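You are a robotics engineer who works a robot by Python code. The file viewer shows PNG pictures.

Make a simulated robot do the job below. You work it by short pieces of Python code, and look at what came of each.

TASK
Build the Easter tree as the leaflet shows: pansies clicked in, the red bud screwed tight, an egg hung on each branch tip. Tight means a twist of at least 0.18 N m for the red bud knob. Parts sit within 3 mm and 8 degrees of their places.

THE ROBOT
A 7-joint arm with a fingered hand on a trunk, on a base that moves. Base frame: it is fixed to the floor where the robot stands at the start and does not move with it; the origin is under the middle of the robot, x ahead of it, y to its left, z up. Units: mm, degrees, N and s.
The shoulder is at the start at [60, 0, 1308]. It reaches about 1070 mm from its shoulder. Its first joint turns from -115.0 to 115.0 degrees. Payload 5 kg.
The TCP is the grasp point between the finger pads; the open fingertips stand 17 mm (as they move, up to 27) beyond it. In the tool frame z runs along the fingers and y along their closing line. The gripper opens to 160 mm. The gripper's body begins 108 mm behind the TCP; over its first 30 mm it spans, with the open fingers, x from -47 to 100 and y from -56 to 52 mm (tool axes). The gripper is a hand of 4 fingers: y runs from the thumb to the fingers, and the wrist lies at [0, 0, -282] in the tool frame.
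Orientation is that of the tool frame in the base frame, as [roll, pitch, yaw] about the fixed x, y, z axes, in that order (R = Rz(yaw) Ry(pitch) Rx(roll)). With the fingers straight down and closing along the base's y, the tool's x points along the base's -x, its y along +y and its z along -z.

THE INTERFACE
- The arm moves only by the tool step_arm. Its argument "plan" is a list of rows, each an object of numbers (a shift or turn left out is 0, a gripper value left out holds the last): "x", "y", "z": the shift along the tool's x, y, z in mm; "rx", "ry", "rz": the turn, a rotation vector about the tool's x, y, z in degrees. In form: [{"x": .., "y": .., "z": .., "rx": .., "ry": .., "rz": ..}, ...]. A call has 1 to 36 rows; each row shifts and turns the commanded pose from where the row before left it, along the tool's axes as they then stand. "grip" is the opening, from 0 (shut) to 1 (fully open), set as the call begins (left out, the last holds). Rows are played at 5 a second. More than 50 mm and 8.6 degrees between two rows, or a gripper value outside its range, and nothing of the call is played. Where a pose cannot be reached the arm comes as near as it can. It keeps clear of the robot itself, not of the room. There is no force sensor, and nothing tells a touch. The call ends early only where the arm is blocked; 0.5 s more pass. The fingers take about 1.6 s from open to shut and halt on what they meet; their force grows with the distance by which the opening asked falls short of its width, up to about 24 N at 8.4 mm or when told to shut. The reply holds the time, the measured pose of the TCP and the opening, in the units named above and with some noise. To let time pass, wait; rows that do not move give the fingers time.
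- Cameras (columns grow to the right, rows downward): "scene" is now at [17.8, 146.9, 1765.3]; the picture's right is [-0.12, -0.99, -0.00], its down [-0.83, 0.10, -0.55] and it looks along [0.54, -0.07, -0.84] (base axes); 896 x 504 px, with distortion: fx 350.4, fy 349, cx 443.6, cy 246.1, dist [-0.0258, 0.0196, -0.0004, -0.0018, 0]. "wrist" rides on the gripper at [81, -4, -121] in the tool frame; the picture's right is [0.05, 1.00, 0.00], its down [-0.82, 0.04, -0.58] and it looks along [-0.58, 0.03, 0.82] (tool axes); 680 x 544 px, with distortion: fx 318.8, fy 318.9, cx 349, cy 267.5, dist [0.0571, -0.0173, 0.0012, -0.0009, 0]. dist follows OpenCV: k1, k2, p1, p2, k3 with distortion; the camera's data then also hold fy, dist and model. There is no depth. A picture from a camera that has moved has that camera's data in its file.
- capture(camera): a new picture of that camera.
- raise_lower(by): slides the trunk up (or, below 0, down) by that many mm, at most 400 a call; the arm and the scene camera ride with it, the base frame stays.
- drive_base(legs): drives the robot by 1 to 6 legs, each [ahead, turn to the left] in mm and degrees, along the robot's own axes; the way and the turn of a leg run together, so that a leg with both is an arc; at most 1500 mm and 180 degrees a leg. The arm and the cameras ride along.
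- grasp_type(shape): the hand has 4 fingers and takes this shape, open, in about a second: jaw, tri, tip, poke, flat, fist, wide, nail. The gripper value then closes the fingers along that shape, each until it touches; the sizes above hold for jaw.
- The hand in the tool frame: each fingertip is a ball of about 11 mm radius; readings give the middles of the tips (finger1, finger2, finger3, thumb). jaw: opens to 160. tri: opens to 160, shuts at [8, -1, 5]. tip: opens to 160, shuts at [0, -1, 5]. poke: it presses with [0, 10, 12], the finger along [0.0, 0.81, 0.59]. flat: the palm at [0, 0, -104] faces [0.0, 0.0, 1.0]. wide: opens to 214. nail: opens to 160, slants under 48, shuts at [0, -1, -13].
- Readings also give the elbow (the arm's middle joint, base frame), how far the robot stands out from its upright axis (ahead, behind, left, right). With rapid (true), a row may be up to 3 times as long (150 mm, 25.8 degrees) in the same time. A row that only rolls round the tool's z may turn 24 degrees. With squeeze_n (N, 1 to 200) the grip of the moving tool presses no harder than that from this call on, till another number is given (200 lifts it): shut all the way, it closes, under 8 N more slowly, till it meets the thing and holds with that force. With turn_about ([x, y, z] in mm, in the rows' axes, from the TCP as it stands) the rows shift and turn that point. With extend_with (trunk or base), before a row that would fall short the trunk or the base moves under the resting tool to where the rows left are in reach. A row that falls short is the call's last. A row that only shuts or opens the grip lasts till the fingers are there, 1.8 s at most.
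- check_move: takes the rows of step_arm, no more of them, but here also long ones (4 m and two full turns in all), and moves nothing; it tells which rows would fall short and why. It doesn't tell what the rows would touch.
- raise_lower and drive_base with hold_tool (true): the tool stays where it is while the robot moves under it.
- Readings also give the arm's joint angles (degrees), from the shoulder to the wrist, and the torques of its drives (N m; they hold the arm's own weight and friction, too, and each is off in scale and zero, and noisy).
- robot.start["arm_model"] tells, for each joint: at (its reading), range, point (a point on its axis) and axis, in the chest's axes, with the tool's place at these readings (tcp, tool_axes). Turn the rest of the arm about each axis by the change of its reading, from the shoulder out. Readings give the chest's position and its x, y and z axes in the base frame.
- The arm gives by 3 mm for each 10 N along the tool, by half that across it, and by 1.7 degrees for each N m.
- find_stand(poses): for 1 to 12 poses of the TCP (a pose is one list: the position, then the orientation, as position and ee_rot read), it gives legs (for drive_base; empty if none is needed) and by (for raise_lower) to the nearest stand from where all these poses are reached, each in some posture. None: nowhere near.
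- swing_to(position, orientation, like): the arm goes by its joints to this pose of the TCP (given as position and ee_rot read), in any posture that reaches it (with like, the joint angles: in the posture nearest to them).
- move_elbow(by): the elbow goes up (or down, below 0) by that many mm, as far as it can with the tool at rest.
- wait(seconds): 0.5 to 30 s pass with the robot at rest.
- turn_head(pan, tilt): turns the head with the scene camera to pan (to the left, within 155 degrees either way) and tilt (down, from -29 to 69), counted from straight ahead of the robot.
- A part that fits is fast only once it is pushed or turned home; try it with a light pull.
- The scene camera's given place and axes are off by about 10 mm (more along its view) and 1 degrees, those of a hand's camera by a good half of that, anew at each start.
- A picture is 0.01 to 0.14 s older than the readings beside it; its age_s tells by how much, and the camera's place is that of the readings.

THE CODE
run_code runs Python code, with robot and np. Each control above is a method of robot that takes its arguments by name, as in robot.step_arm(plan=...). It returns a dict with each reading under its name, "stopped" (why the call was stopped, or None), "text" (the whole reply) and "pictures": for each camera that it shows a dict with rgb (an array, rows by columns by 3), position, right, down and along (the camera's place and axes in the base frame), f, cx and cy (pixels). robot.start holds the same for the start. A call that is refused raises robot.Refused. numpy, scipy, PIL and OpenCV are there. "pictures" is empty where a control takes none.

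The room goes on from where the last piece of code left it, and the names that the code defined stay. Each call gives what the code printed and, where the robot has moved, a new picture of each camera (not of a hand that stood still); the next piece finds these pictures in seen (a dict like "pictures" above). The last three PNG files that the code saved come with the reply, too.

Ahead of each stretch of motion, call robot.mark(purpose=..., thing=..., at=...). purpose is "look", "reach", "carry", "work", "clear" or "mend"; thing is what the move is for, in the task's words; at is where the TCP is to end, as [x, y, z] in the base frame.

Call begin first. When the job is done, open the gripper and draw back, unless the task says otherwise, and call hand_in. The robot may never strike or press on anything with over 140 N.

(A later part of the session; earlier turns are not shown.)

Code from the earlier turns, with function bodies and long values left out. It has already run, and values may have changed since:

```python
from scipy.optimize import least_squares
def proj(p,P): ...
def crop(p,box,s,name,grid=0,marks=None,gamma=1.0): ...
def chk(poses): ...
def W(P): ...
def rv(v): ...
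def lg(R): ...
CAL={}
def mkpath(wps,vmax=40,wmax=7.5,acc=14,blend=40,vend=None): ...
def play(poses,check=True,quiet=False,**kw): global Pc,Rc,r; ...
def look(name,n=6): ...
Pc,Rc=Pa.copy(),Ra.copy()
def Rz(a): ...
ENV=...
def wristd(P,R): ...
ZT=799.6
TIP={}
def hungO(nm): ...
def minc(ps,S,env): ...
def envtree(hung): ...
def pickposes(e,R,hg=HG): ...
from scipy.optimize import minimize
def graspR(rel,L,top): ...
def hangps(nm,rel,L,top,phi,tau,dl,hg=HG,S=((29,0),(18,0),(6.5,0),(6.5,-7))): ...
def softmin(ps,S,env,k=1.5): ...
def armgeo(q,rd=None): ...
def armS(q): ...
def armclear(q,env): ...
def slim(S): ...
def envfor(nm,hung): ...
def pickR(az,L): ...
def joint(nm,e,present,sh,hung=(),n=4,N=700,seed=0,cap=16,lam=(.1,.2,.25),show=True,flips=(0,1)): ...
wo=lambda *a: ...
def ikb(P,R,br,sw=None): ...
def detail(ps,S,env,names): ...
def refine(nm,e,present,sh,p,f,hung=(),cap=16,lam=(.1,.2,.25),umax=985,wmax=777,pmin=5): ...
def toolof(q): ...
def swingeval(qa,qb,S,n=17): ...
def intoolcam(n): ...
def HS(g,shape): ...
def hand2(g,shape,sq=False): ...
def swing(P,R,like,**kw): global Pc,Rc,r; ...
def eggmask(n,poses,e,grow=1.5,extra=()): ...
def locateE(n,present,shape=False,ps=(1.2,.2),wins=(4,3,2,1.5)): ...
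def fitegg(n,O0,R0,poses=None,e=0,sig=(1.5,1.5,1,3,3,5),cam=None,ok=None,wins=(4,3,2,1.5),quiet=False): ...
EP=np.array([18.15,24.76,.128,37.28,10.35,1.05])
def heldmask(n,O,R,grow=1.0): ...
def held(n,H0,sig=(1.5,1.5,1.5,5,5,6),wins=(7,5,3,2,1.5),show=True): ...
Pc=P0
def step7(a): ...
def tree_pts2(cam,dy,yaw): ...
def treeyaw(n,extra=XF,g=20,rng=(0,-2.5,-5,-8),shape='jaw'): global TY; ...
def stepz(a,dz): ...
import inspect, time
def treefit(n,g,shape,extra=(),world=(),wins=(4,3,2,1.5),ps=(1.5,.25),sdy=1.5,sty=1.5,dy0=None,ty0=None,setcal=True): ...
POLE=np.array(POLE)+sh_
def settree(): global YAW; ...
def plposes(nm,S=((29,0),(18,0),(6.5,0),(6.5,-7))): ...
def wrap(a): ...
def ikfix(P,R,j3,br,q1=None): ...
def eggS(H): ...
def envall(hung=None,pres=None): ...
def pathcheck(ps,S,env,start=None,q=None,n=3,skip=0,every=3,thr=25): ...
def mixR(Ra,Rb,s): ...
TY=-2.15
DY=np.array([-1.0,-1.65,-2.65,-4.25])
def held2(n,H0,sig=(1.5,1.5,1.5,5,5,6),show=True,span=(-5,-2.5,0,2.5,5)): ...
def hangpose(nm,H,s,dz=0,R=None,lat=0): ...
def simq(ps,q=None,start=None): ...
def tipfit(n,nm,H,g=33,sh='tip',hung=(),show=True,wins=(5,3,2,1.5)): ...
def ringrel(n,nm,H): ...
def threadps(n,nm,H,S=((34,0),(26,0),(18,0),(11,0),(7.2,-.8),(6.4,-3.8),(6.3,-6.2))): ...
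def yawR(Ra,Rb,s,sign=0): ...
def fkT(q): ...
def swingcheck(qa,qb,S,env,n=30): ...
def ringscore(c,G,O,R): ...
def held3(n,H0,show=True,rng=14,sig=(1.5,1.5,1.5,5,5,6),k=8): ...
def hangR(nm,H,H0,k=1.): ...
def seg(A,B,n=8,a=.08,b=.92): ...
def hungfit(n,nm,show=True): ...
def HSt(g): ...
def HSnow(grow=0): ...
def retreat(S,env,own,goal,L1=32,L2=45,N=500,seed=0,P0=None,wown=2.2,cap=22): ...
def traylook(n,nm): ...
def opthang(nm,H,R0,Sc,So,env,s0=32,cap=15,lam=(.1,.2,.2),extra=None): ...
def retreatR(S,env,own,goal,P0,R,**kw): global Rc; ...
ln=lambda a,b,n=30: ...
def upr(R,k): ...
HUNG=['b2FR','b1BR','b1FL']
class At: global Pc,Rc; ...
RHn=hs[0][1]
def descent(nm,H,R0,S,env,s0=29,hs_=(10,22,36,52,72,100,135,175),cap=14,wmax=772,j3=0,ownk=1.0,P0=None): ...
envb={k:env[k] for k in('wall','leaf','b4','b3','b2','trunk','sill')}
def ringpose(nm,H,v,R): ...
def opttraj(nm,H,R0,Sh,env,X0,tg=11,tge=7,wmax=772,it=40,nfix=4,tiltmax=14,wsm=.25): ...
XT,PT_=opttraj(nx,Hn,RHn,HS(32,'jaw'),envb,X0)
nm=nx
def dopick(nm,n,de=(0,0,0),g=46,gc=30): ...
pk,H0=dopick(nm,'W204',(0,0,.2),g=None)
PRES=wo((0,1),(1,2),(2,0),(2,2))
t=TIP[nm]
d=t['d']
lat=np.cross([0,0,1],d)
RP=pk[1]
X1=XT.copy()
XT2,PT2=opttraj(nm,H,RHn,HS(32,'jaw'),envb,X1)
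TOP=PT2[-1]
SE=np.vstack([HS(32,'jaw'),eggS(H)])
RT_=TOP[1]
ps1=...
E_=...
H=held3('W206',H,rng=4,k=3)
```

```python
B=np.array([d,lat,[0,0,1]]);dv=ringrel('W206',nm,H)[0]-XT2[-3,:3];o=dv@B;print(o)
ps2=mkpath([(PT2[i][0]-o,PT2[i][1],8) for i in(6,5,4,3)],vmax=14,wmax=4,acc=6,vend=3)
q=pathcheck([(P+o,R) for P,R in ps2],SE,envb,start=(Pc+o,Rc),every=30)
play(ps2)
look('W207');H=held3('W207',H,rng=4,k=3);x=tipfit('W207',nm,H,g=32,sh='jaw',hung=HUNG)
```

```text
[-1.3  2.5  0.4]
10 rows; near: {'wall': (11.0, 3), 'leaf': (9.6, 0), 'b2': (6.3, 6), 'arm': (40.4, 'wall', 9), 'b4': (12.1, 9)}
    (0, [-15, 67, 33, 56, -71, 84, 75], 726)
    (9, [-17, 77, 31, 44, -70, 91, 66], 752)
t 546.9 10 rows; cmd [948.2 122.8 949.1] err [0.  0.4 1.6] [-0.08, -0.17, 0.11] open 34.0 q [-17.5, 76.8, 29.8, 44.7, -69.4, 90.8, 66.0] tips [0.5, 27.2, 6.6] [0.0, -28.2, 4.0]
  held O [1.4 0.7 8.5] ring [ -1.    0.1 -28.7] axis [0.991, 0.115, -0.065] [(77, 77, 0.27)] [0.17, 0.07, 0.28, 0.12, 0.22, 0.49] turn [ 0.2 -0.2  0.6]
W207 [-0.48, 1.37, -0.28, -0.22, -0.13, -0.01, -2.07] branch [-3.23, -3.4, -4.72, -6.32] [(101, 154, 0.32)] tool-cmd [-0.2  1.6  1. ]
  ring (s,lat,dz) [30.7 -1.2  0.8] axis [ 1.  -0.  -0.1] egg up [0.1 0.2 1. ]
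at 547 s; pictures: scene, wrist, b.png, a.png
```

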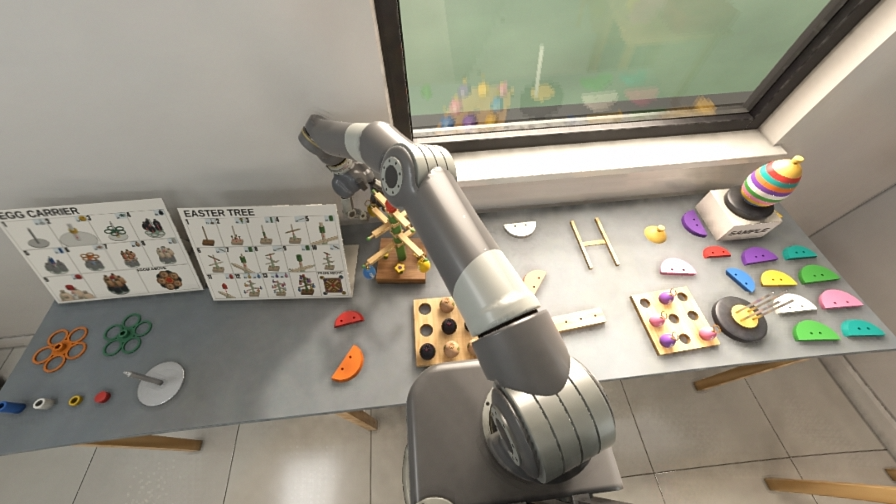

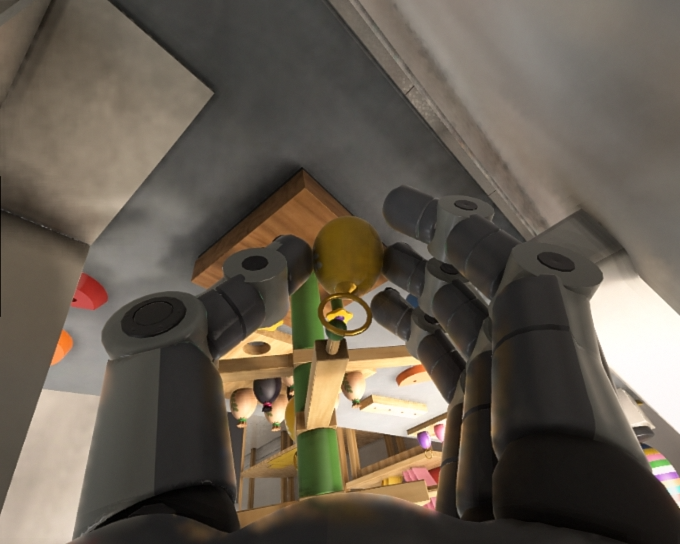

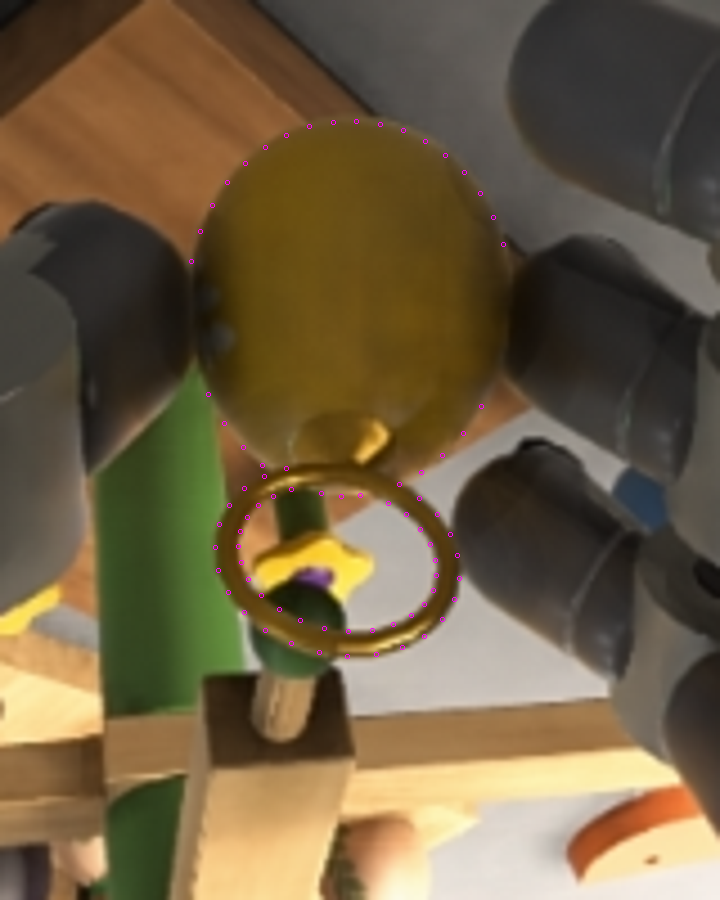

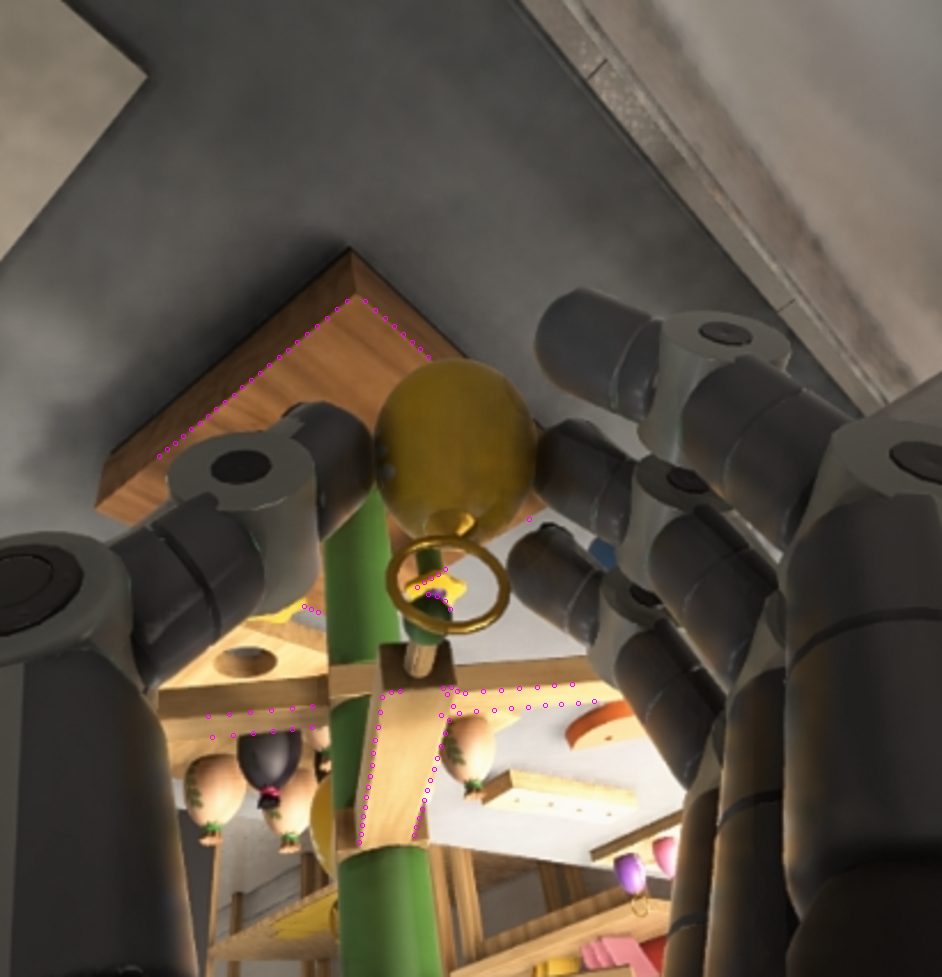

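```python
bead=np.r_[POLE,t['z']]+d*(t['e']+17.1);dl_=np.radians(x[6]+x[7+t['k']]-TY-DY[t['k']])*(t['e']+12);print('extra lat of tip',dl_)
print(proj(CAL['W207'],np.array([bead,bead+lat*dl_])),'seen',np.array([298,627])/4.5+[270,190])
dv=ringrel('W207',nm,H)[0]-XT2[3,:3]-[0,dl_*.6,0];o2=o*0+dv@B;print(dv)
Pb=Pc-ringpose(nm,H,XT2[3,:3],Rc)[0]-o2
def along(v):
    s=v[0];rr=np.array([np.interp(s,XT2[1:4,0],XT2[1:4,j]) for j in(3,4,5)]);P,R=ringpose(nm,H,v,rv(rr@B)@RHn);return P+Pb,R
ps3=[along(np.array([s,0,z])) for s,z in((27,0),(22,0),(16,0),(11,0),(7.5,-.7),(6.6,-3.4),(6.4,-5.3))];print(Pb,[np.round(p[0],1).tolist() for p in ps3])
play(ps3)
look('W208');H2=held3('W208',H,rng=4,k=3);x=tipfit('W208',nm,H2,g=32,sh='jaw',hung=HUNG)
```

```text
extra lat of tip 0.8371544010560974
[[337.5 329.1]
 [335.7 329.2]] seen [336.2 329.3]
[ 0.7 -1.7  0.8]
[ 0.1 -1.4 -1. ] [[944.0, 121.7, 948.3], [939.4, 118.2, 948.5], [934.0, 114.0, 948.7], [929.4, 110.3, 949.0], [926.2, 107.8, 948.5], [925.4, 107.1, 945.8], [925.2, 107.0, 943.9]]
t 548.8 7 rows; cmd [925.2 107.  943.9] err [-1.7  0.8  0.5] [0.06, 0.1, 0.0] open 34.0 q [-19.9, 79.9, 27.9, 39.8, -72.9, 101.6, 60.7] tips [0.5, 27.2, 6.6] [0.0, -28.2, 4.0]
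  held O [1.5 1.1 8.9] ring [ -2.4   0.3 -28.1] axis [0.988, 0.108, -0.106] [(76, 76, 0.26)] [0.17, 0.07, 0.27, 0.13, 0.23, 0.55] turn [-0.4  2.3 -0.4]
W208 [-0.28, 1.42, -0.15, -0.03, -0.0, -0.01, -2.05] branch [-3.04, -3.6, -4.7, -6.3] [(119, 160, 0.23)] tool-cmd [-0.6  1.6  0.2]
  ring (s,lat,dz) [ 4.7  0.2 -6.2] axis [ 1.  -0.1 -0.2] egg up [0.2 0.2 0.9]
at 549 s; pictures: scene, wrist, b.png, a.png
```

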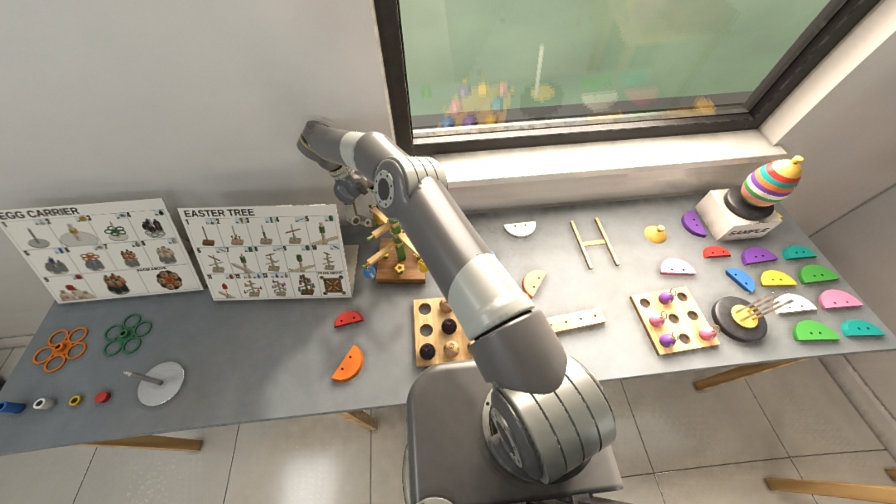

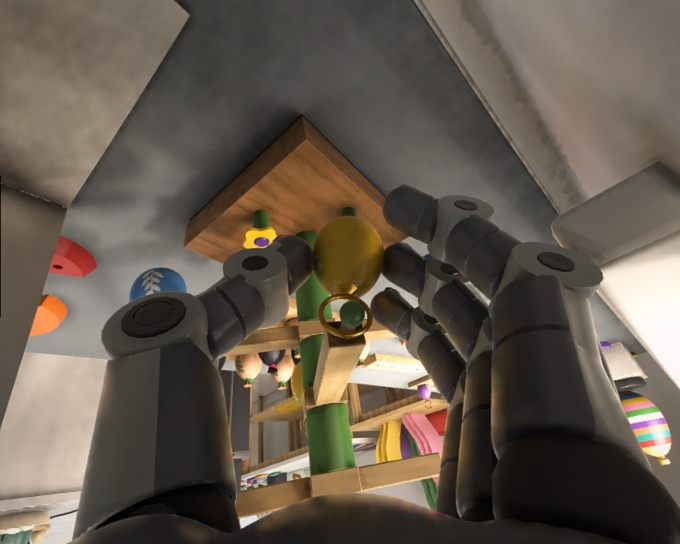

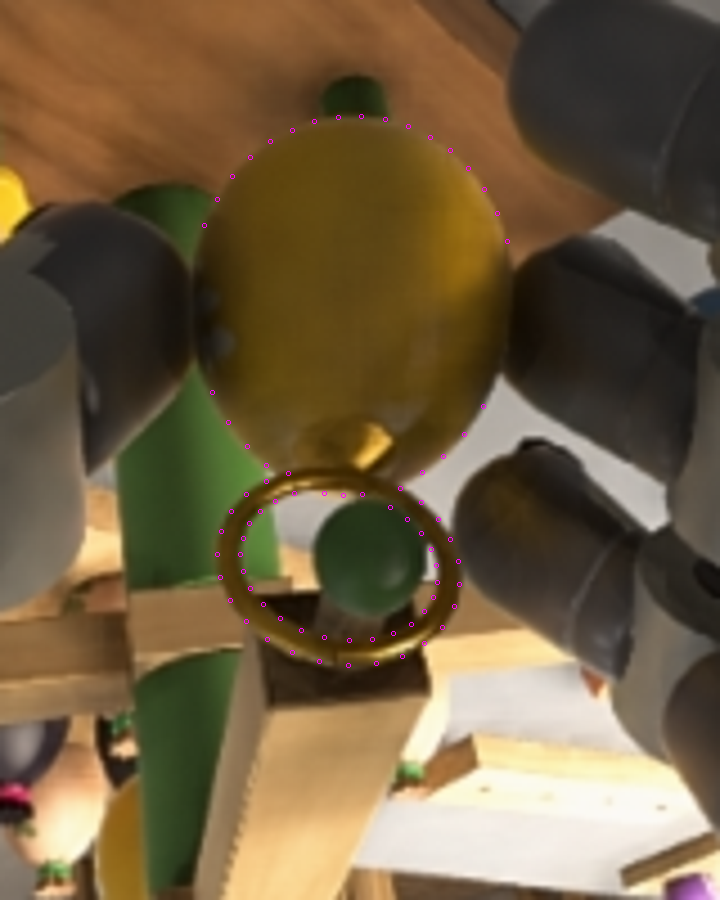

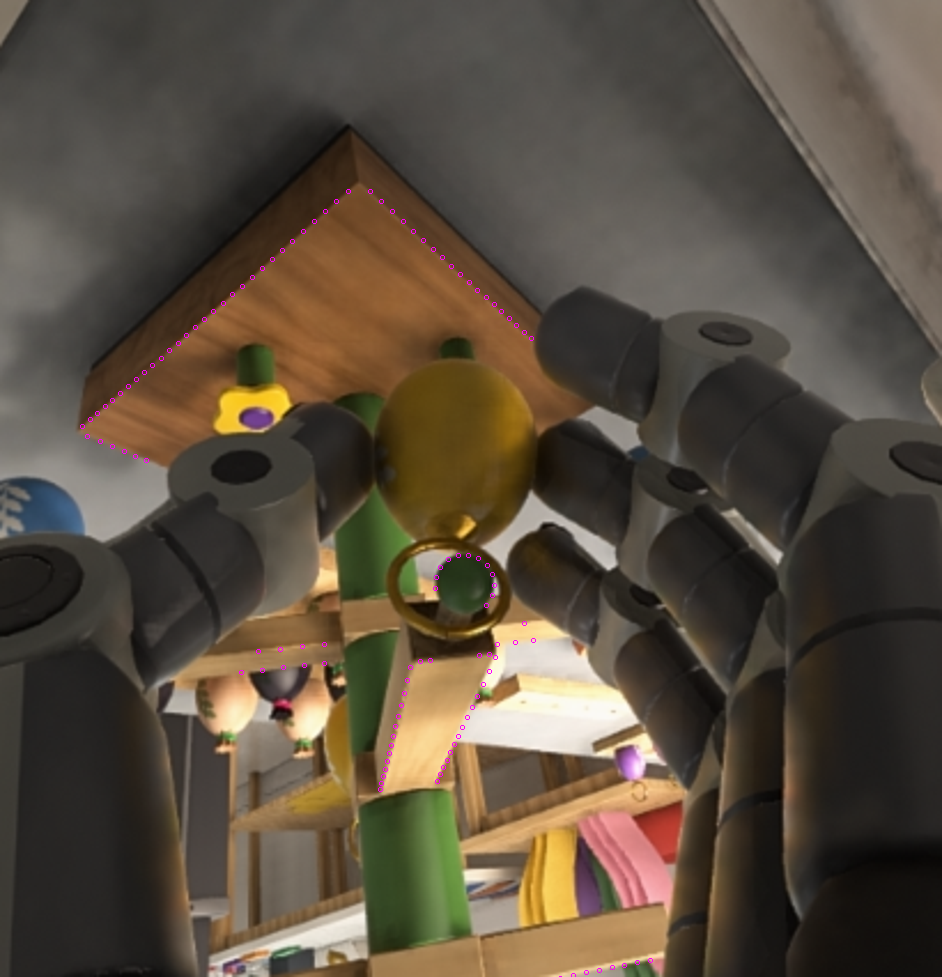

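```python
Pt=CAL['W208']['tool'][0];print('egg will sit at',np.round(Rc.T@(hungO(nm)[0]+[0,0,.8]-Pt),1))
for g in(50,56,62): print(g,detail([(Pt,Rc)],HS(g,'jaw'),envb,0))
def optexit(P0,R0,S,env,own,guess,tg=11,town=7,wmax=772,it=40,wsm=.25):
    "guess rows: shift (table axes) and turn; the heights stay"
    G=np.array(guess,float);n=len(G);free=np.ones((n,6),bool);free[0]=False;free[:,2]=False
    def unpack(x): X=G.copy();X[free]=x;return X
    pose=lambda v:(P0+v[:3],rv(v[3:])@R0)
    def samples(X): return [pose(v) for v in np.vstack([np.array([(X[i]+X[i+1])/2,X[i+1]]) for i in range(n-1)])]
    def dists(ps):
        Y=np.concatenate([P+S[:,:3]@R.T for P,R in ps]);return {k:(f(Y).reshape(len(ps),-1)-S[:,3]).min(1) for k,f in env.items()}
    def res(x):
        X=unpack(x);ps=samples(X);o=[np.maximum(0,(np.minimum(town,1.5+1.5*np.arange(len(ps))) if k==own else tg)-v) for k,v in dists(ps).items()]
        D=np.diff(X*[1,1,1,2,2,2],axis=0);L=np.maximum(np.linalg.norm(np.diff(G[:,:3],axis=0),axis=1),8)[:,None];o+=[(wsm*D/np.sqrt(L))[:,[0,1,3,4,5]].ravel(),(4*wsm*np.diff(D/L,axis=0)).ravel(),.1*(X[-1]-G[-1])]
        o.append(np.array([max(0,wristd(*p)-wmax) for p in ps]));o.append(np.array([.5*max(0,(p[0]-282*p[1][:,2])[0]-978) for p in ps]));return np.concatenate(o)
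    X=unpack(least_squares(res,G[free],x_scale=1.,max_nfev=it).x)
    for v in X: p=pose(v);print(np.round(v,1),[(a,b) for a,b,c_,e_ in detail([p],S,env,0)[:4]],'w',round(wristd(*p)))
    return X
G=np.array([np.r_[PT2[i][0]-PT2[0][0],lg(PT2[i][1]@PT2[0][1].T)] for i in(0,2,3,4,5,6,7,8,9)]);G[1:4,2]=[3,8,18]
enve=dict(envb);enve['e'+nm]=envtree([nm])['e'+nm]
XE=optexit(Pt,Rc,HS(56,'jaw'),enve,'e'+nm,G)
```

```text
egg will sit at [11.4 -6.2  5.7]
50 [(10.3, 'b4', 'pose0', [-34, 25, -119, 14]), (11.6, 'leaf', 'pose0', [-15, -42, -137, 14]), (17.9, 'b2', 'pose0', [-30, 29, 2, 12]), (23.5, 'sill', 'pose0', [30, 59, -40, 16]), (24.4, 'wall', 'pose0', [89, 1, -133, 12])]
56 [(10.3, 'b4', 'pose0', [-34, 25, -119, 14]), (11.6, 'leaf', 'pose0', [-15, -42, -137, 14]), (17.9, 'b2', 'pose0', [-30, 29, 2, 12]), (22.5, 'sill', 'pose0', [30, 58, -31, 15]), (24.4, 'wall', 'pose0', [89, 1, -133, 12])]
62 [(10.3, 'b4', 'pose0', [-34, 25, -119, 14]), (11.6, 'leaf', 'pose0', [-15, -42, -137, 14]), (17.9, 'b2', 'pose0', [-30, 29, 2, 12]), (21.3, 'sill', 'pose0', [30, 59, -31, 15]), (24.4, 'wall', 'pose0', [89, 1, -133, 12])]
[0. 0. 0. 0. 0. 0.] [(5.5, 'eb2BL'), (10.3, 'b4'), (11.6, 'leaf'), (17.9, 'b2')] w 761
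[ 8.   6.7  3.   1.2 -1.6  0.4] [(3.9, 'eb2BL'), (13.0, 'leaf'), (13.9, 'b4'), (16.6, 'b2')] w 760
[17.  13.9  8.   2.5 -3.6  0.9] [(6.1, 'eb2BL'), (13.6, 'leaf'), (15.0, 'b2'), (15.0, 'wall')] w 759
[23.7 19.1 18.   3.5 -5.5  1.1] [(9.1, 'eb2BL'), (11.8, 'b2'), (12.2, 'wall'), (14.6, 'leaf')] w 756
[28.6 23.  30.4  4.2 -7.5  1.1] [(9.2, 'eb2BL'), (11.1, 'wall'), (12.2, 'b2'), (17.9, 'leaf')] w 751
[32.3 25.5 49.5  4.8 -9.8  0.9] [(11.1, 'wall'), (14.4, 'leaf'), (17.7, 'b2'), (18.6, 'eb2BL')] w 743
[ 35.4  25.9  76.5   5.4 -12.2   0.1] [(10.9, 'wall'), (11.0, 'leaf')] w 735
[ 34.6  23.4 114.6   6.4 -13.    0.2] [(12.5, 'wall'), (20.5, 'leaf')] w 728
[ 25.1  15.6 179.6   8.  -13.7   1.8] [(22.4, 'wall')] w 712
at 549 s; pictures: none, as the robot has not moved
```

```python
robot.mark(purpose='clear',thing='yellow egg',at=W(Pc))
play([(Pc,Rc),(Pc,Rc)],grip=57/160,check=False)
look('W209');HUNG=['b2FR','b1BR','b1FL','b2BL']
x=tipfit('W209',nm,None,g=57,sh='jaw',hung=HUNG,show=False);hungfit('W209',nm)
```

```text
t 550.1 2 rows; cmd [925.2 107.  943.9] err [-1.8  0.8 -0. ] [-0.03, -0.1, 0.07] open 56.8 q [-19.8, 80.0, 27.9, 39.8, -73.0, 101.6, 60.7] tips [0.2, 39.2, 6.1] [0.1, -41.0, 3.6]
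W209 [0.32, 2.04, -0.42, -0.29, 0.04, -0.0, -2.14] branch [-3.19, -3.42, -4.79, -6.39] [(156, 196, 0.22)] tool-cmd [-0.6  2.2 -0. ]
  held O [10.8 -6.   5.5] ring [ -0.3   0.4 -29.5] axis [0.942, -0.11, -0.318] [(73, 83, 0.35)] [0.16, 0.07, 0.24, 0.29, 0.35, 0.77] turn [ -4.7   0.2 -10.8]
  hung ring [7.48, 0.87, -5.79] up [0.03, 0.02, 1.0] axis [0.98, 0.2, -0.04]
at 551 s; pictures: scene, wrist, b.png
```

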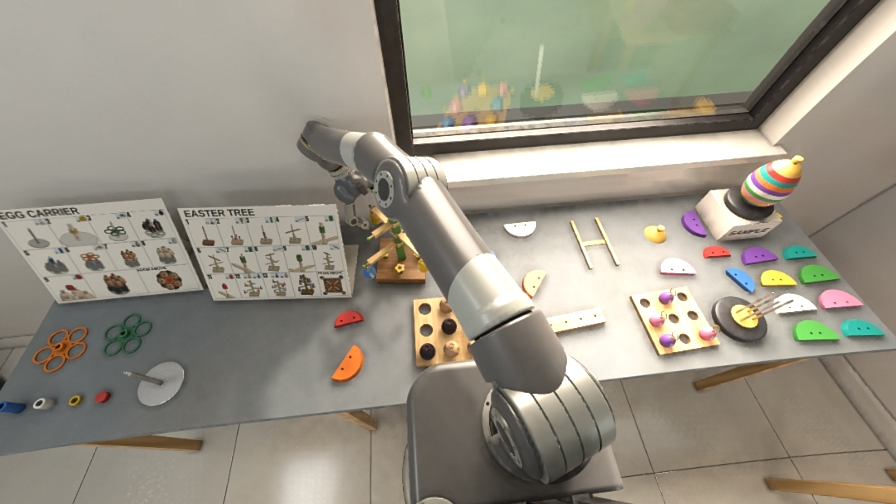

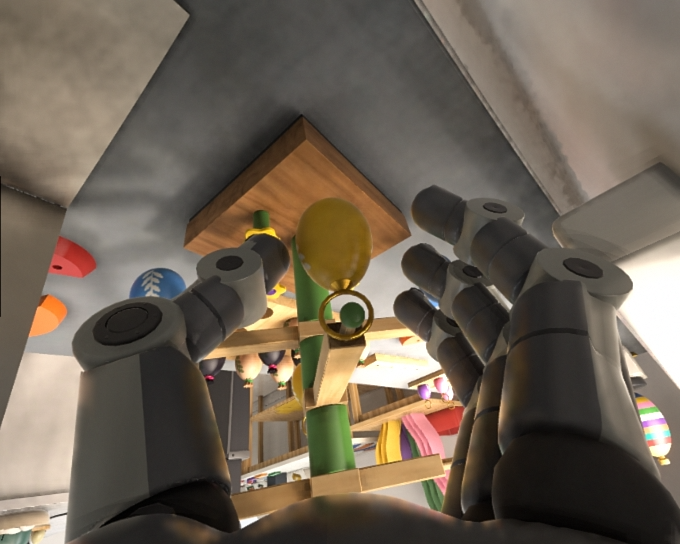

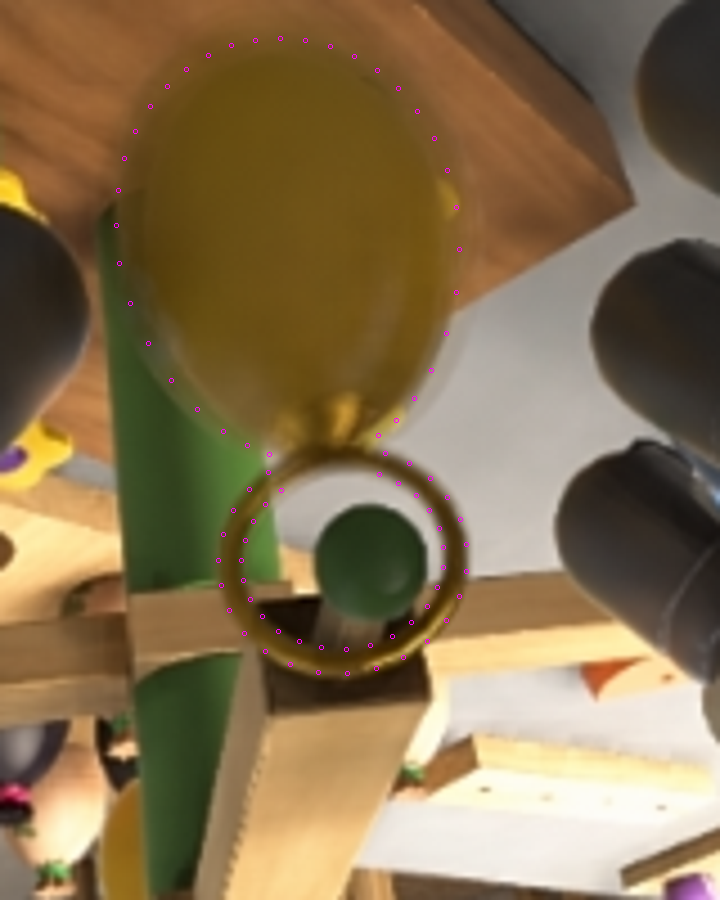

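```python
look('W210');x=tipfit('W210',nm,None,g=57,sh='jaw',hung=HUNG,show=False);hungfit('W210',nm)
GP=np.array([0,.2,5.])
def show(nx,e,sh,p,f):
    pk_=pickposes(e,pickR(p[0],p[1]),p[5])[0];h_=hangps(nx,p[0]-90+180*f,p[1],False,p[2],p[3],p[4],p[5])[0]
    print('      f',f,'pick',np.round(ikfix(*pk_,20,1))[4:],'hang',[np.round(ikfix(*h_,j,1))[4:].tolist() for j in(0,30)])
for nx,e,p,f,pres,hung in(('b4BL',(2,1),[279,0,0,0,0,3],1,PRES,HUNG),('b4BL',(2,1),[99,0,0,0,0,3],0,PRES,HUNG),('b3BR',(0,2),[103,3,0,-3,0,3],0,PRES,HUNG+['b4BL']),('b3BR',(0,2),[272,2,0,0,0,3],1,PRES,HUNG+['b4BL']),
   ('b3FL',(1,0),[130,13,0,0,-7,3],0,PRES,HUNG+['b4BL','b3BR']),('b3FL',(0,2),[95,3,0,0,0,3],0,PRES,HUNG+['b4BL','b3BR']),('b4FR',(0,0),[92,0,0,0,0,3],1,[(0,0)],HUNG+['b4BL','b3BR','b3FL']),('b4FR',(0,0),[272,0,0,0,0,3],0,[(0,0)],HUNG+['b4BL','b3BR','b3FL'])):
    p=refine(nx,e,pres,'jaw',p,f,hung=hung,pmin=6);show(nx,e,'jaw',p,f)
```

```text
W210 [0.33, 2.04, -0.39, -0.3, 0.04, -0.0, -2.13] branch [-3.13, -3.42, -4.78, -6.38] [(156, 196, 0.2)] tool-cmd [-0.6  2.2 -0. ]
  held O [11.3 -6.2  5.5] ring [ -0.8   0.5 -29.1] axis [0.935, -0.087, -0.344] [(83, 83, 0.25)] [0.13, 0.05, 0.22, 0.3, 0.34, 0.79] turn [-4.1  1.7 -9.6]
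  hung ring [6.88, 0.76, -6.02] up [0.0, 0.01, 1.0] axis [0.98, 0.18, -0.01]
b4BL (2, 1) jaw [279.0, 0.0, 0.0, 0.0, 0.0, 3.0] w 668 [666, 656, 645, 645] wrist [ 916.  104. 1326.]
  pick [(6.0, 'tray', 'pose0', [0, 34, 6, 11]), (10.3, 'g10', 'pose0', [-30, 46, -8, 14]), (18.9, 'table', 'pose0', [0, -36, 4, 13])]
  hang [(20.1, 'b4', 'pose2', [0, -45, -17, 17])]
      f 1 pick [-42.  46. 114.] hang [[-17.0, 64.0, 53.0], [-47.0, 68.0, 69.0]]
b4BL (2, 1) jaw [99.0, 0.0, 0.0, 0.0, 0.0, 3.0] w 667 [666, 656, 645, 645] wrist [ 916.  104. 1326.]
  pick [(6.0, 'tray', 'pose0', [0, -36, 4, 13]), (18.9, 'table', 'pose0', [0, -36, 4, 13])]
  hang [(20.1, 'b4', 'pose2', [0, -45, -17, 17])]
      f 0 pick [-42.  46. -66.] hang [[-17.0, 64.0, 53.0], [-47.0, 68.0, 69.0]]
b3BR (0, 2) jaw [114.7, 1.6, 0.1, -3.7, 0.0, 3.8] w 674 [615, 611, 607, 607] wrist [ 909.  -46. 1278.]
  pick [(6.0, 'tray', 'pose0', [30, 34, 6, 11]), (18.9, 'table', 'pose0', [30, 34, 6, 11])]
  hang [(16.0, 'eb4BL', 'pose3', [0, -64, -52, 20]), (16.0, 'trunk', 'pose3', [-59, 0, -127, 8]), (16.5, 'b3', 'pose2', [0, -45, -17, 17]), (24.9, 'b4', 'pose2', [0, -64, -52, 20])]
      f 0 pick [-42.  45. -94.] hang [[-8.0, 54.0, 112.0], [-41.0, 57.0, 132.0]]
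b3BR (0, 2) jaw [294.4, 1.5, 0.3, -4.0, 0.2, 3.0] w 690 [615, 610, 606, 606] wrist [ 908.  -47. 1277.]
  pick [(6.1, 'tray', 'pose0', [0, -36, 4, 13]), (15.1, 'rods', 'pose0', [89, 1, -119, 12]), (18.2, 'table', 'pose0', [30, 34, 6, 11]), (19.9, 'disc', 'pose0', [30, 29, 2, 12])]
  hang [(16.0, 'eb4BL', 'pose3', [0, -64, -52, 20]), (16.1, 'trunk', 'pose2', [-34, -25, -119, 14]), (16.7, 'b3', 'pose2', [0, -45, -17, 17])]
      f 1 pick [-42.  52.  82.] hang [[-8.0, 54.0, 111.0], [-41.0, 57.0, 132.0]]
b3FL (1, 0) jaw [127.1, 7.5, 0.0, 0.0, -7.9, 5.3] w 558 [537, 538, 538, 539] wrist [ 745.  144. 1278.]
  pick [(6.0, 'g00', 'pose0', [0, -43, -12, 16]), (6.0, 'tray', 'pose0', [30, 24, 6, 11]), (17.3, 'table', 'pose0', [30, 34, 6, 11])]
  hang [(16.0, 'b3', 'pose1', [0, -43, -12, 16]), (21.0, 'trunk', 'pose3', [-59, 0, -127, 8]), (24.3, 'b4', 'pose2', [0, -64, -52, 20])]
      f 0 pick [-57.  22. -69.] hang [[-22.0, 37.0, -29.0], [-57.0, 46.0, -7.0]]
b3FL (0, 2) jaw [115.7, 2.6, 0.1, -2.7, -0.4, 4.9] w 670 [551, 551, 552, 552] wrist [ 761.  144. 1279.]
  pick [(6.6, 'tray', 'pose0', [30, 34, 6, 11]), (19.5, 'table', 'pose0', [30, 34, 6, 11])]
  hang [(16.3, 'trunk', 'pose3', [-59, 0, -127, 8]), (16.4, 'b3', 'pose1', [0, -43, -12, 16]), (24.6, 'b4', 'pose2', [0, -64, -52, 20])]
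      f 0 pick [-42.  43. -94.] hang [[-19.0, 41.0, -31.0], [-54.0, 49.0, -9.0]]
b4FR (0, 0) jaw [92.0, 0.0, 0.0, 0.0, 0.0, 3.0] w 572 [478, 488, 499, 498] wrist [ 756.   -4. 1326.]
  pick [(6.0, 'tray', 'pose0', [0, 34, 6, 11]), (18.9, 'table', 'pose0', [0, -36, 4, 13])]
  hang [(18.2, 'b4', 'pose1', [30, 37, -8, 14]), (20.9, 'b3', 'pose3', [30, 24, 6, 11]), (22.8, 'trunk', 'pose3', [62, 1, -119, 12])]
      f 1 pick [-49.  32. -51.] hang [[-10.0, 40.0, 63.0], [-37.0, 44.0, 84.0]]
b4FR (0, 0) jaw [272.0, 0.0, 0.0, 0.0, 0.0, 3.0] w 572 [478, 488, 499, 498] wrist [ 756.   -4. 1326.]
  pick [(6.0, 'tray', 'pose0', [0, -36, 4, 13]), (18.9, 'table', 'pose0', [0, -36, 4, 13])]
  hang [(18.2, 'b4', 'pose1', [30, 37, -8, 14]), (20.9, 'b3', 'pose3', [30, 24, 6, 11]), (22.8, 'trunk', 'pose3', [62, 1, -119, 12])]
      f 0 pick [-49.  32. 129.] hang [[-10.0, 40.0, 63.0], [-37.0, 44.0, 84.0]]
at 551 s; pictures: b.png
```

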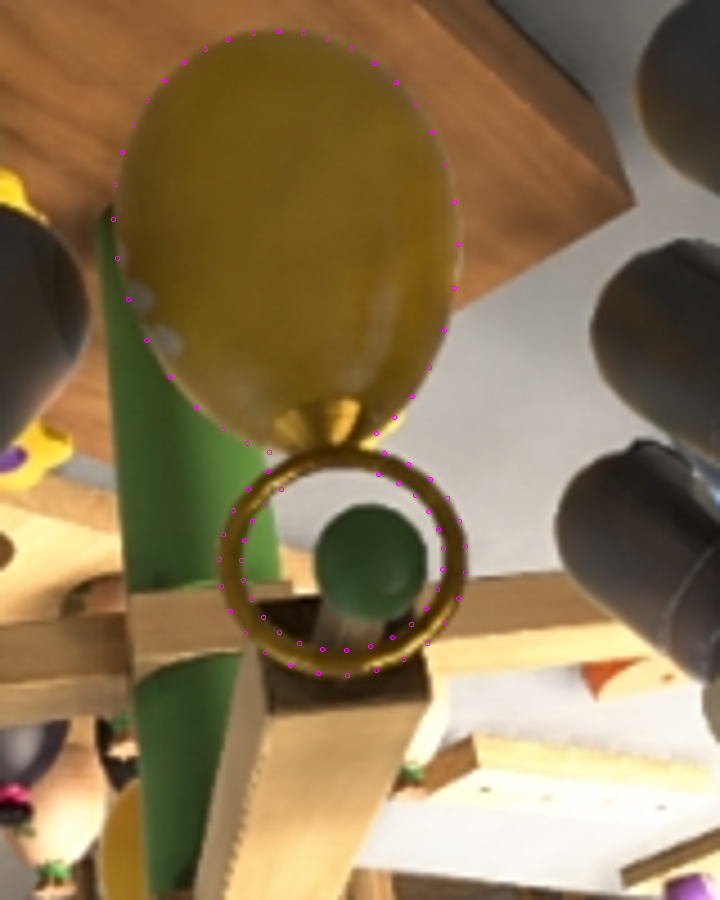

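```python
Pt,Rt=CAL['W210']['tool'];O_,R_=hungO(nm);Hh=held3('W210',(Rt.T@(O_+[0,0,1]-Pt),Rt.T@R_),sig=(2,2,2,6,6,10),show=False,rng=6,k=5)
Ow=Pt+Rt@Hh[0];Rw=Rt@Hh[1];piv=Ow+Rw[:,2]*(EP[3]+8);tw=-np.degrees(np.arctan2(Rw[:,1]@lat,Rw[:,1]@d));print(Ow,tw)
So,Sc=HS(56,'jaw'),HS(32,'jaw')
def rg(x):
    R=rv(x)@Rc;P=Ow+[0,0,2.5]-R@GP;Q=Rz(tw);return (P,R),(piv+Q@(P-piv),Q@R)
def cost(x):
    a,b=rg(x);mid=((a[0]+Pt)/2,mixR(Rc,a[1],.5));return -min(minc([a,b,mid],So,envb)[0],minc([a,b],Sc,envb)[0],14)+.08*np.linalg.norm(x)+.5*max(0,wristd(*a)-770)
xr=minimize(cost,np.zeros(3),method='Nelder-Mead',options=dict(maxfev=300,initial_simplex=np.vstack([np.zeros(3),np.eye(3)*4]))).x;A_,B_=rg(xr)
print(xr,A_[0]-Pt,B_[0]-Pt,wristd(*A_));print(detail([A_,B_],So,envb,0),detail([A_,B_],Sc,envb,0))
print([detail([(Pt+(A_[0]-Pt)*s,mixR(Rc,A_[1],s))],So,{'e':enve['e'+nm]},0)[0][0] for s in(0,.3,.6,1)])
```

```text
held O [11.3 -6.2  5.5] ring [ -0.8   0.5 -29.1] axis [0.935, -0.087, -0.344] [(83, 83, 0.25)] [0.13, 0.05, 0.22, 0.3, 0.34, 0.79] turn [-4.1  1.7 -9.6]
[928.3 118.3 933.9] -10.538997993657429
[ 4.5 -1.9  1.3] [ 3.9 10.7 -2.8] [ 4.1 10.6 -2.8] 749.4274618422089
[(10.2, 'b4', 'pose0', [-59, 0, -127, 8]), (10.2, 'leaf', 'pose0', [-15, -42, -137, 14]), (10.2, 'wall', 'pose1', [89, 1, -133, 12]), (11.2, 'b2', 'pose1', [-30, 37, -8, 14]), (20.6, 'sill', 'pose1', [30, 60, -40, 16])] [(10.2, 'b4', 'pose0', [-59, 0, -127, 8]), (10.2, 'leaf', 'pose0', [-15, -42, -137, 14]), (10.2, 'wall', 'pose1', [89, 1, -133, 12]), (11.2, 'b2', 'pose1', [-30, 37, -8, 14])]
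[5.6, 6.6, 7.6, 9.1]
at 551 s; pictures: none, as the robot has not moved
```

```python
off=Pt-Pc;robot.mark(purpose='mend',thing='yellow egg',at=W(A_[0]-off))
play(mkpath([(A_[0]-off,A_[1])],vmax=8,acc=5),check=False)
play([(Pc,Rc)],grip=30/160,squeeze_n=4,check=False)
look('W211');H0=(A_[1].T@(Ow-A_[0]),A_[1].T@Rw);H=held3('W211',H0,rng=6,k=5);x=tipfit('W211',nm,H,g=32,sh='jaw',hung=HUNG[:3],show=False)
Pt,Rt=CAL['W211']['tool'];print(np.round(B@Rt@H[1],2).tolist(),ringrel('W211',nm,H)[0].tolist())
```

```text
t 552.7 4 rows; cmd [929.2 117.6 941.2] err [-0.2  0.6 -0.5] [-0.11, -0.11, -0.04] open 56.7 q [-17.0, 77.4, 31.0, 46.2, -71.1, 93.3, 65.6] tips [0.2, 39.2, 6.1] [0.1, -41.0, 3.6]
t 554.2 1 rows; cmd [929.2 117.6 941.2] err [-0.3  0.8 -0.4] [-0.11, -0.11, -0.04] open 32.7 q [-17.0, 77.4, 31.0, 46.2, -71.1, 93.4, 65.6] tips [-0.1, 28.3, 6.4] [0.0, -27.7, 3.9]
  held O [1.1 0.9 7.2] ring [ -8.1   6.  -28.6] axis [0.964, -0.064, -0.258] [(75, 77, 0.28)] [0.17, 0.06, 0.27, 0.23, 0.34, 0.75] turn [-0.  -0.2  0.8]
W211 [-0.52, 1.15, 0.16, -0.19, -0.1, -0.0, -2.14] branch [-3.1, -3.58, -4.79, -6.39] [(122, 170, 0.23)] tool-cmd [-0.6  1.5  0.2]
  ring (s,lat,dz) [ 7.2 -0.4 -5.6] axis [ 1.   0.2 -0. ] egg up [0. 0. 1.]
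[[0.17, 0.99, 0.0], [-0.99, 0.17, 0.02], [0.02, -0.01, 1.0]] [7.15156623465744, -0.4439933492880387, -5.61466376904832]
at 554 s; pictures: scene, wrist, b.png
```

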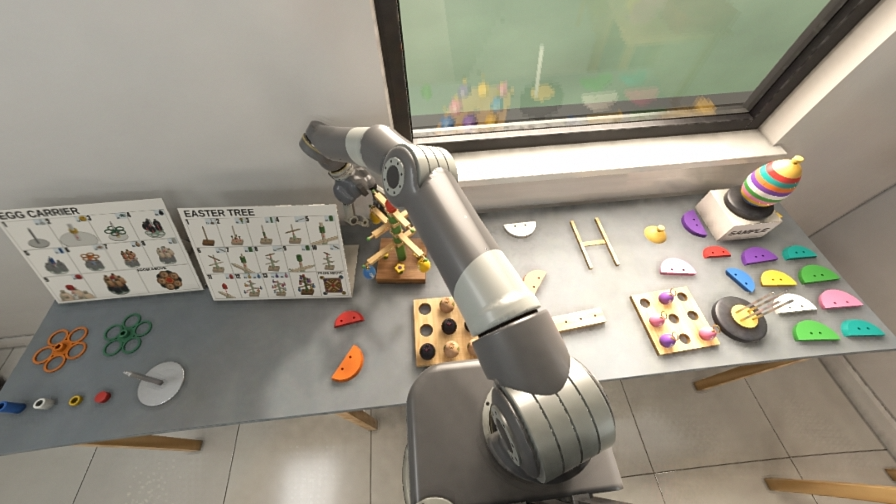

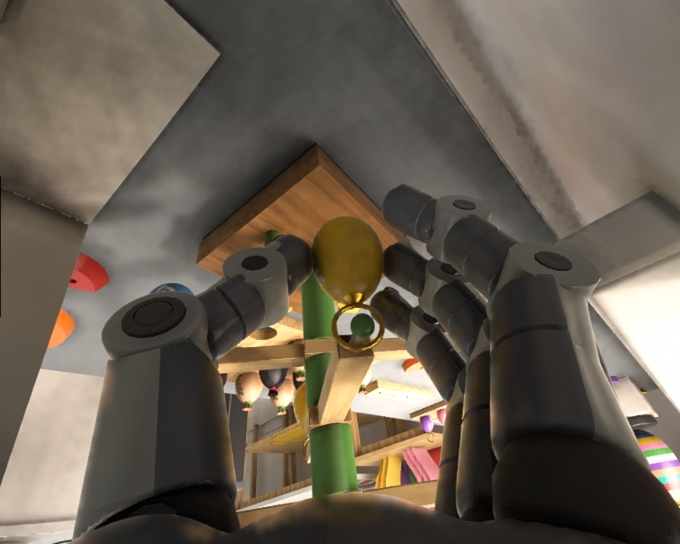

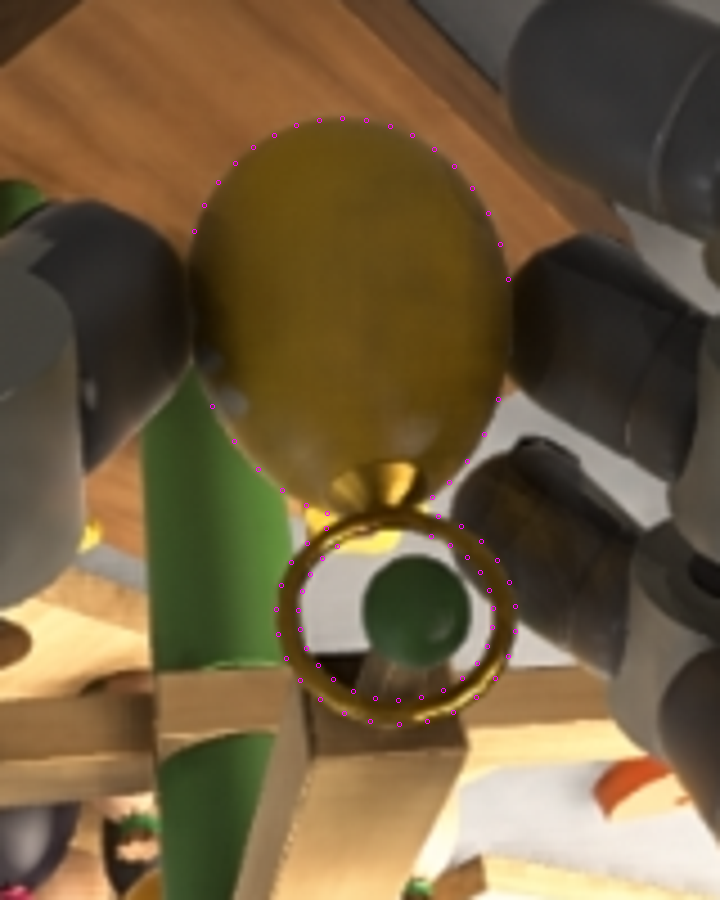

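```python
pv=Pt+Rt@(H[0]+H[1][:,2]*(EP[3]+8))-(Pt-Pc);ps=[]
for s in(.3,.7,1):
    Q=Rz(-10*s);ps.append((pv+Q@(Pc-pv)+(-d*.5+[0,0,.2])*s,Q@Rc))
print(detail([(p+(Pt-Pc),R) for p,R in ps],So,envb,0));play(ps,check=False)
robot.mark(purpose='clear',thing='yellow egg',at=W(Pc))
play([(Pc,Rc),(Pc,Rc)],grip=52/160,check=False)
look('W212');x=tipfit('W212',nm,None,g=52,sh='jaw',hung=HUNG,show=False);hungfit('W212',nm)
```

```text
[(9.5, 'b4', 'pose2', [-34, 25, -119, 14]), (11.3, 'wall', 'pose2', [89, 1, -133, 12]), (11.7, 'b2', 'pose2', [-30, 37, -8, 14]), (12.0, 'leaf', 'pose0', [-15, -42, -137, 14]), (20.5, 'sill', 'pose2', [30, 60, -40, 16])]
t 555.0 3 rows; cmd [929.  117.4 941.4] err [ 0.2  0.4 -0.5] [-0.16, -0.22, 0.09] open 31.8 q [-17.5, 79.1, 30.1, 41.8, -69.2, 96.8, 70.7] tips [-0.1, 28.3, 6.4] [0.0, -27.7, 3.9]
t 556.4 2 rows; cmd [929.  117.4 941.4] err [-0.2  0.4 -0.4] [-0.24, -0.27, 0.31] open 51.9 q [-17.5, 79.0, 30.1, 41.9, -69.2, 96.8, 70.7] tips [0.6, 35.7, 6.8] [-0.1, -37.3, 3.9]
W212 [-0.74, 0.95, -0.34, -0.12, 0.01, -0.0, -2.12] branch [-3.02, -3.61, -4.77, -6.37] [(133, 192, 0.41)] tool-cmd [-0.4  1.1 -0.3]
  held O [ 1.  -1.9  6.3] ring [ -7.7   5.3 -29.2] axis [0.969, -0.034, -0.244] [(82, 82, 0.33)] [0.17, 0.05, 0.26, 0.21, 0.38, 0.74] turn [ 2.5 -1.4  1.2]
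  hung ring [7.11, -0.17, -5.46] up [0.02, -0.04, 1.0] axis [1.0, -0.03, -0.02]
at 556 s; pictures: scene, wrist, b.png
```

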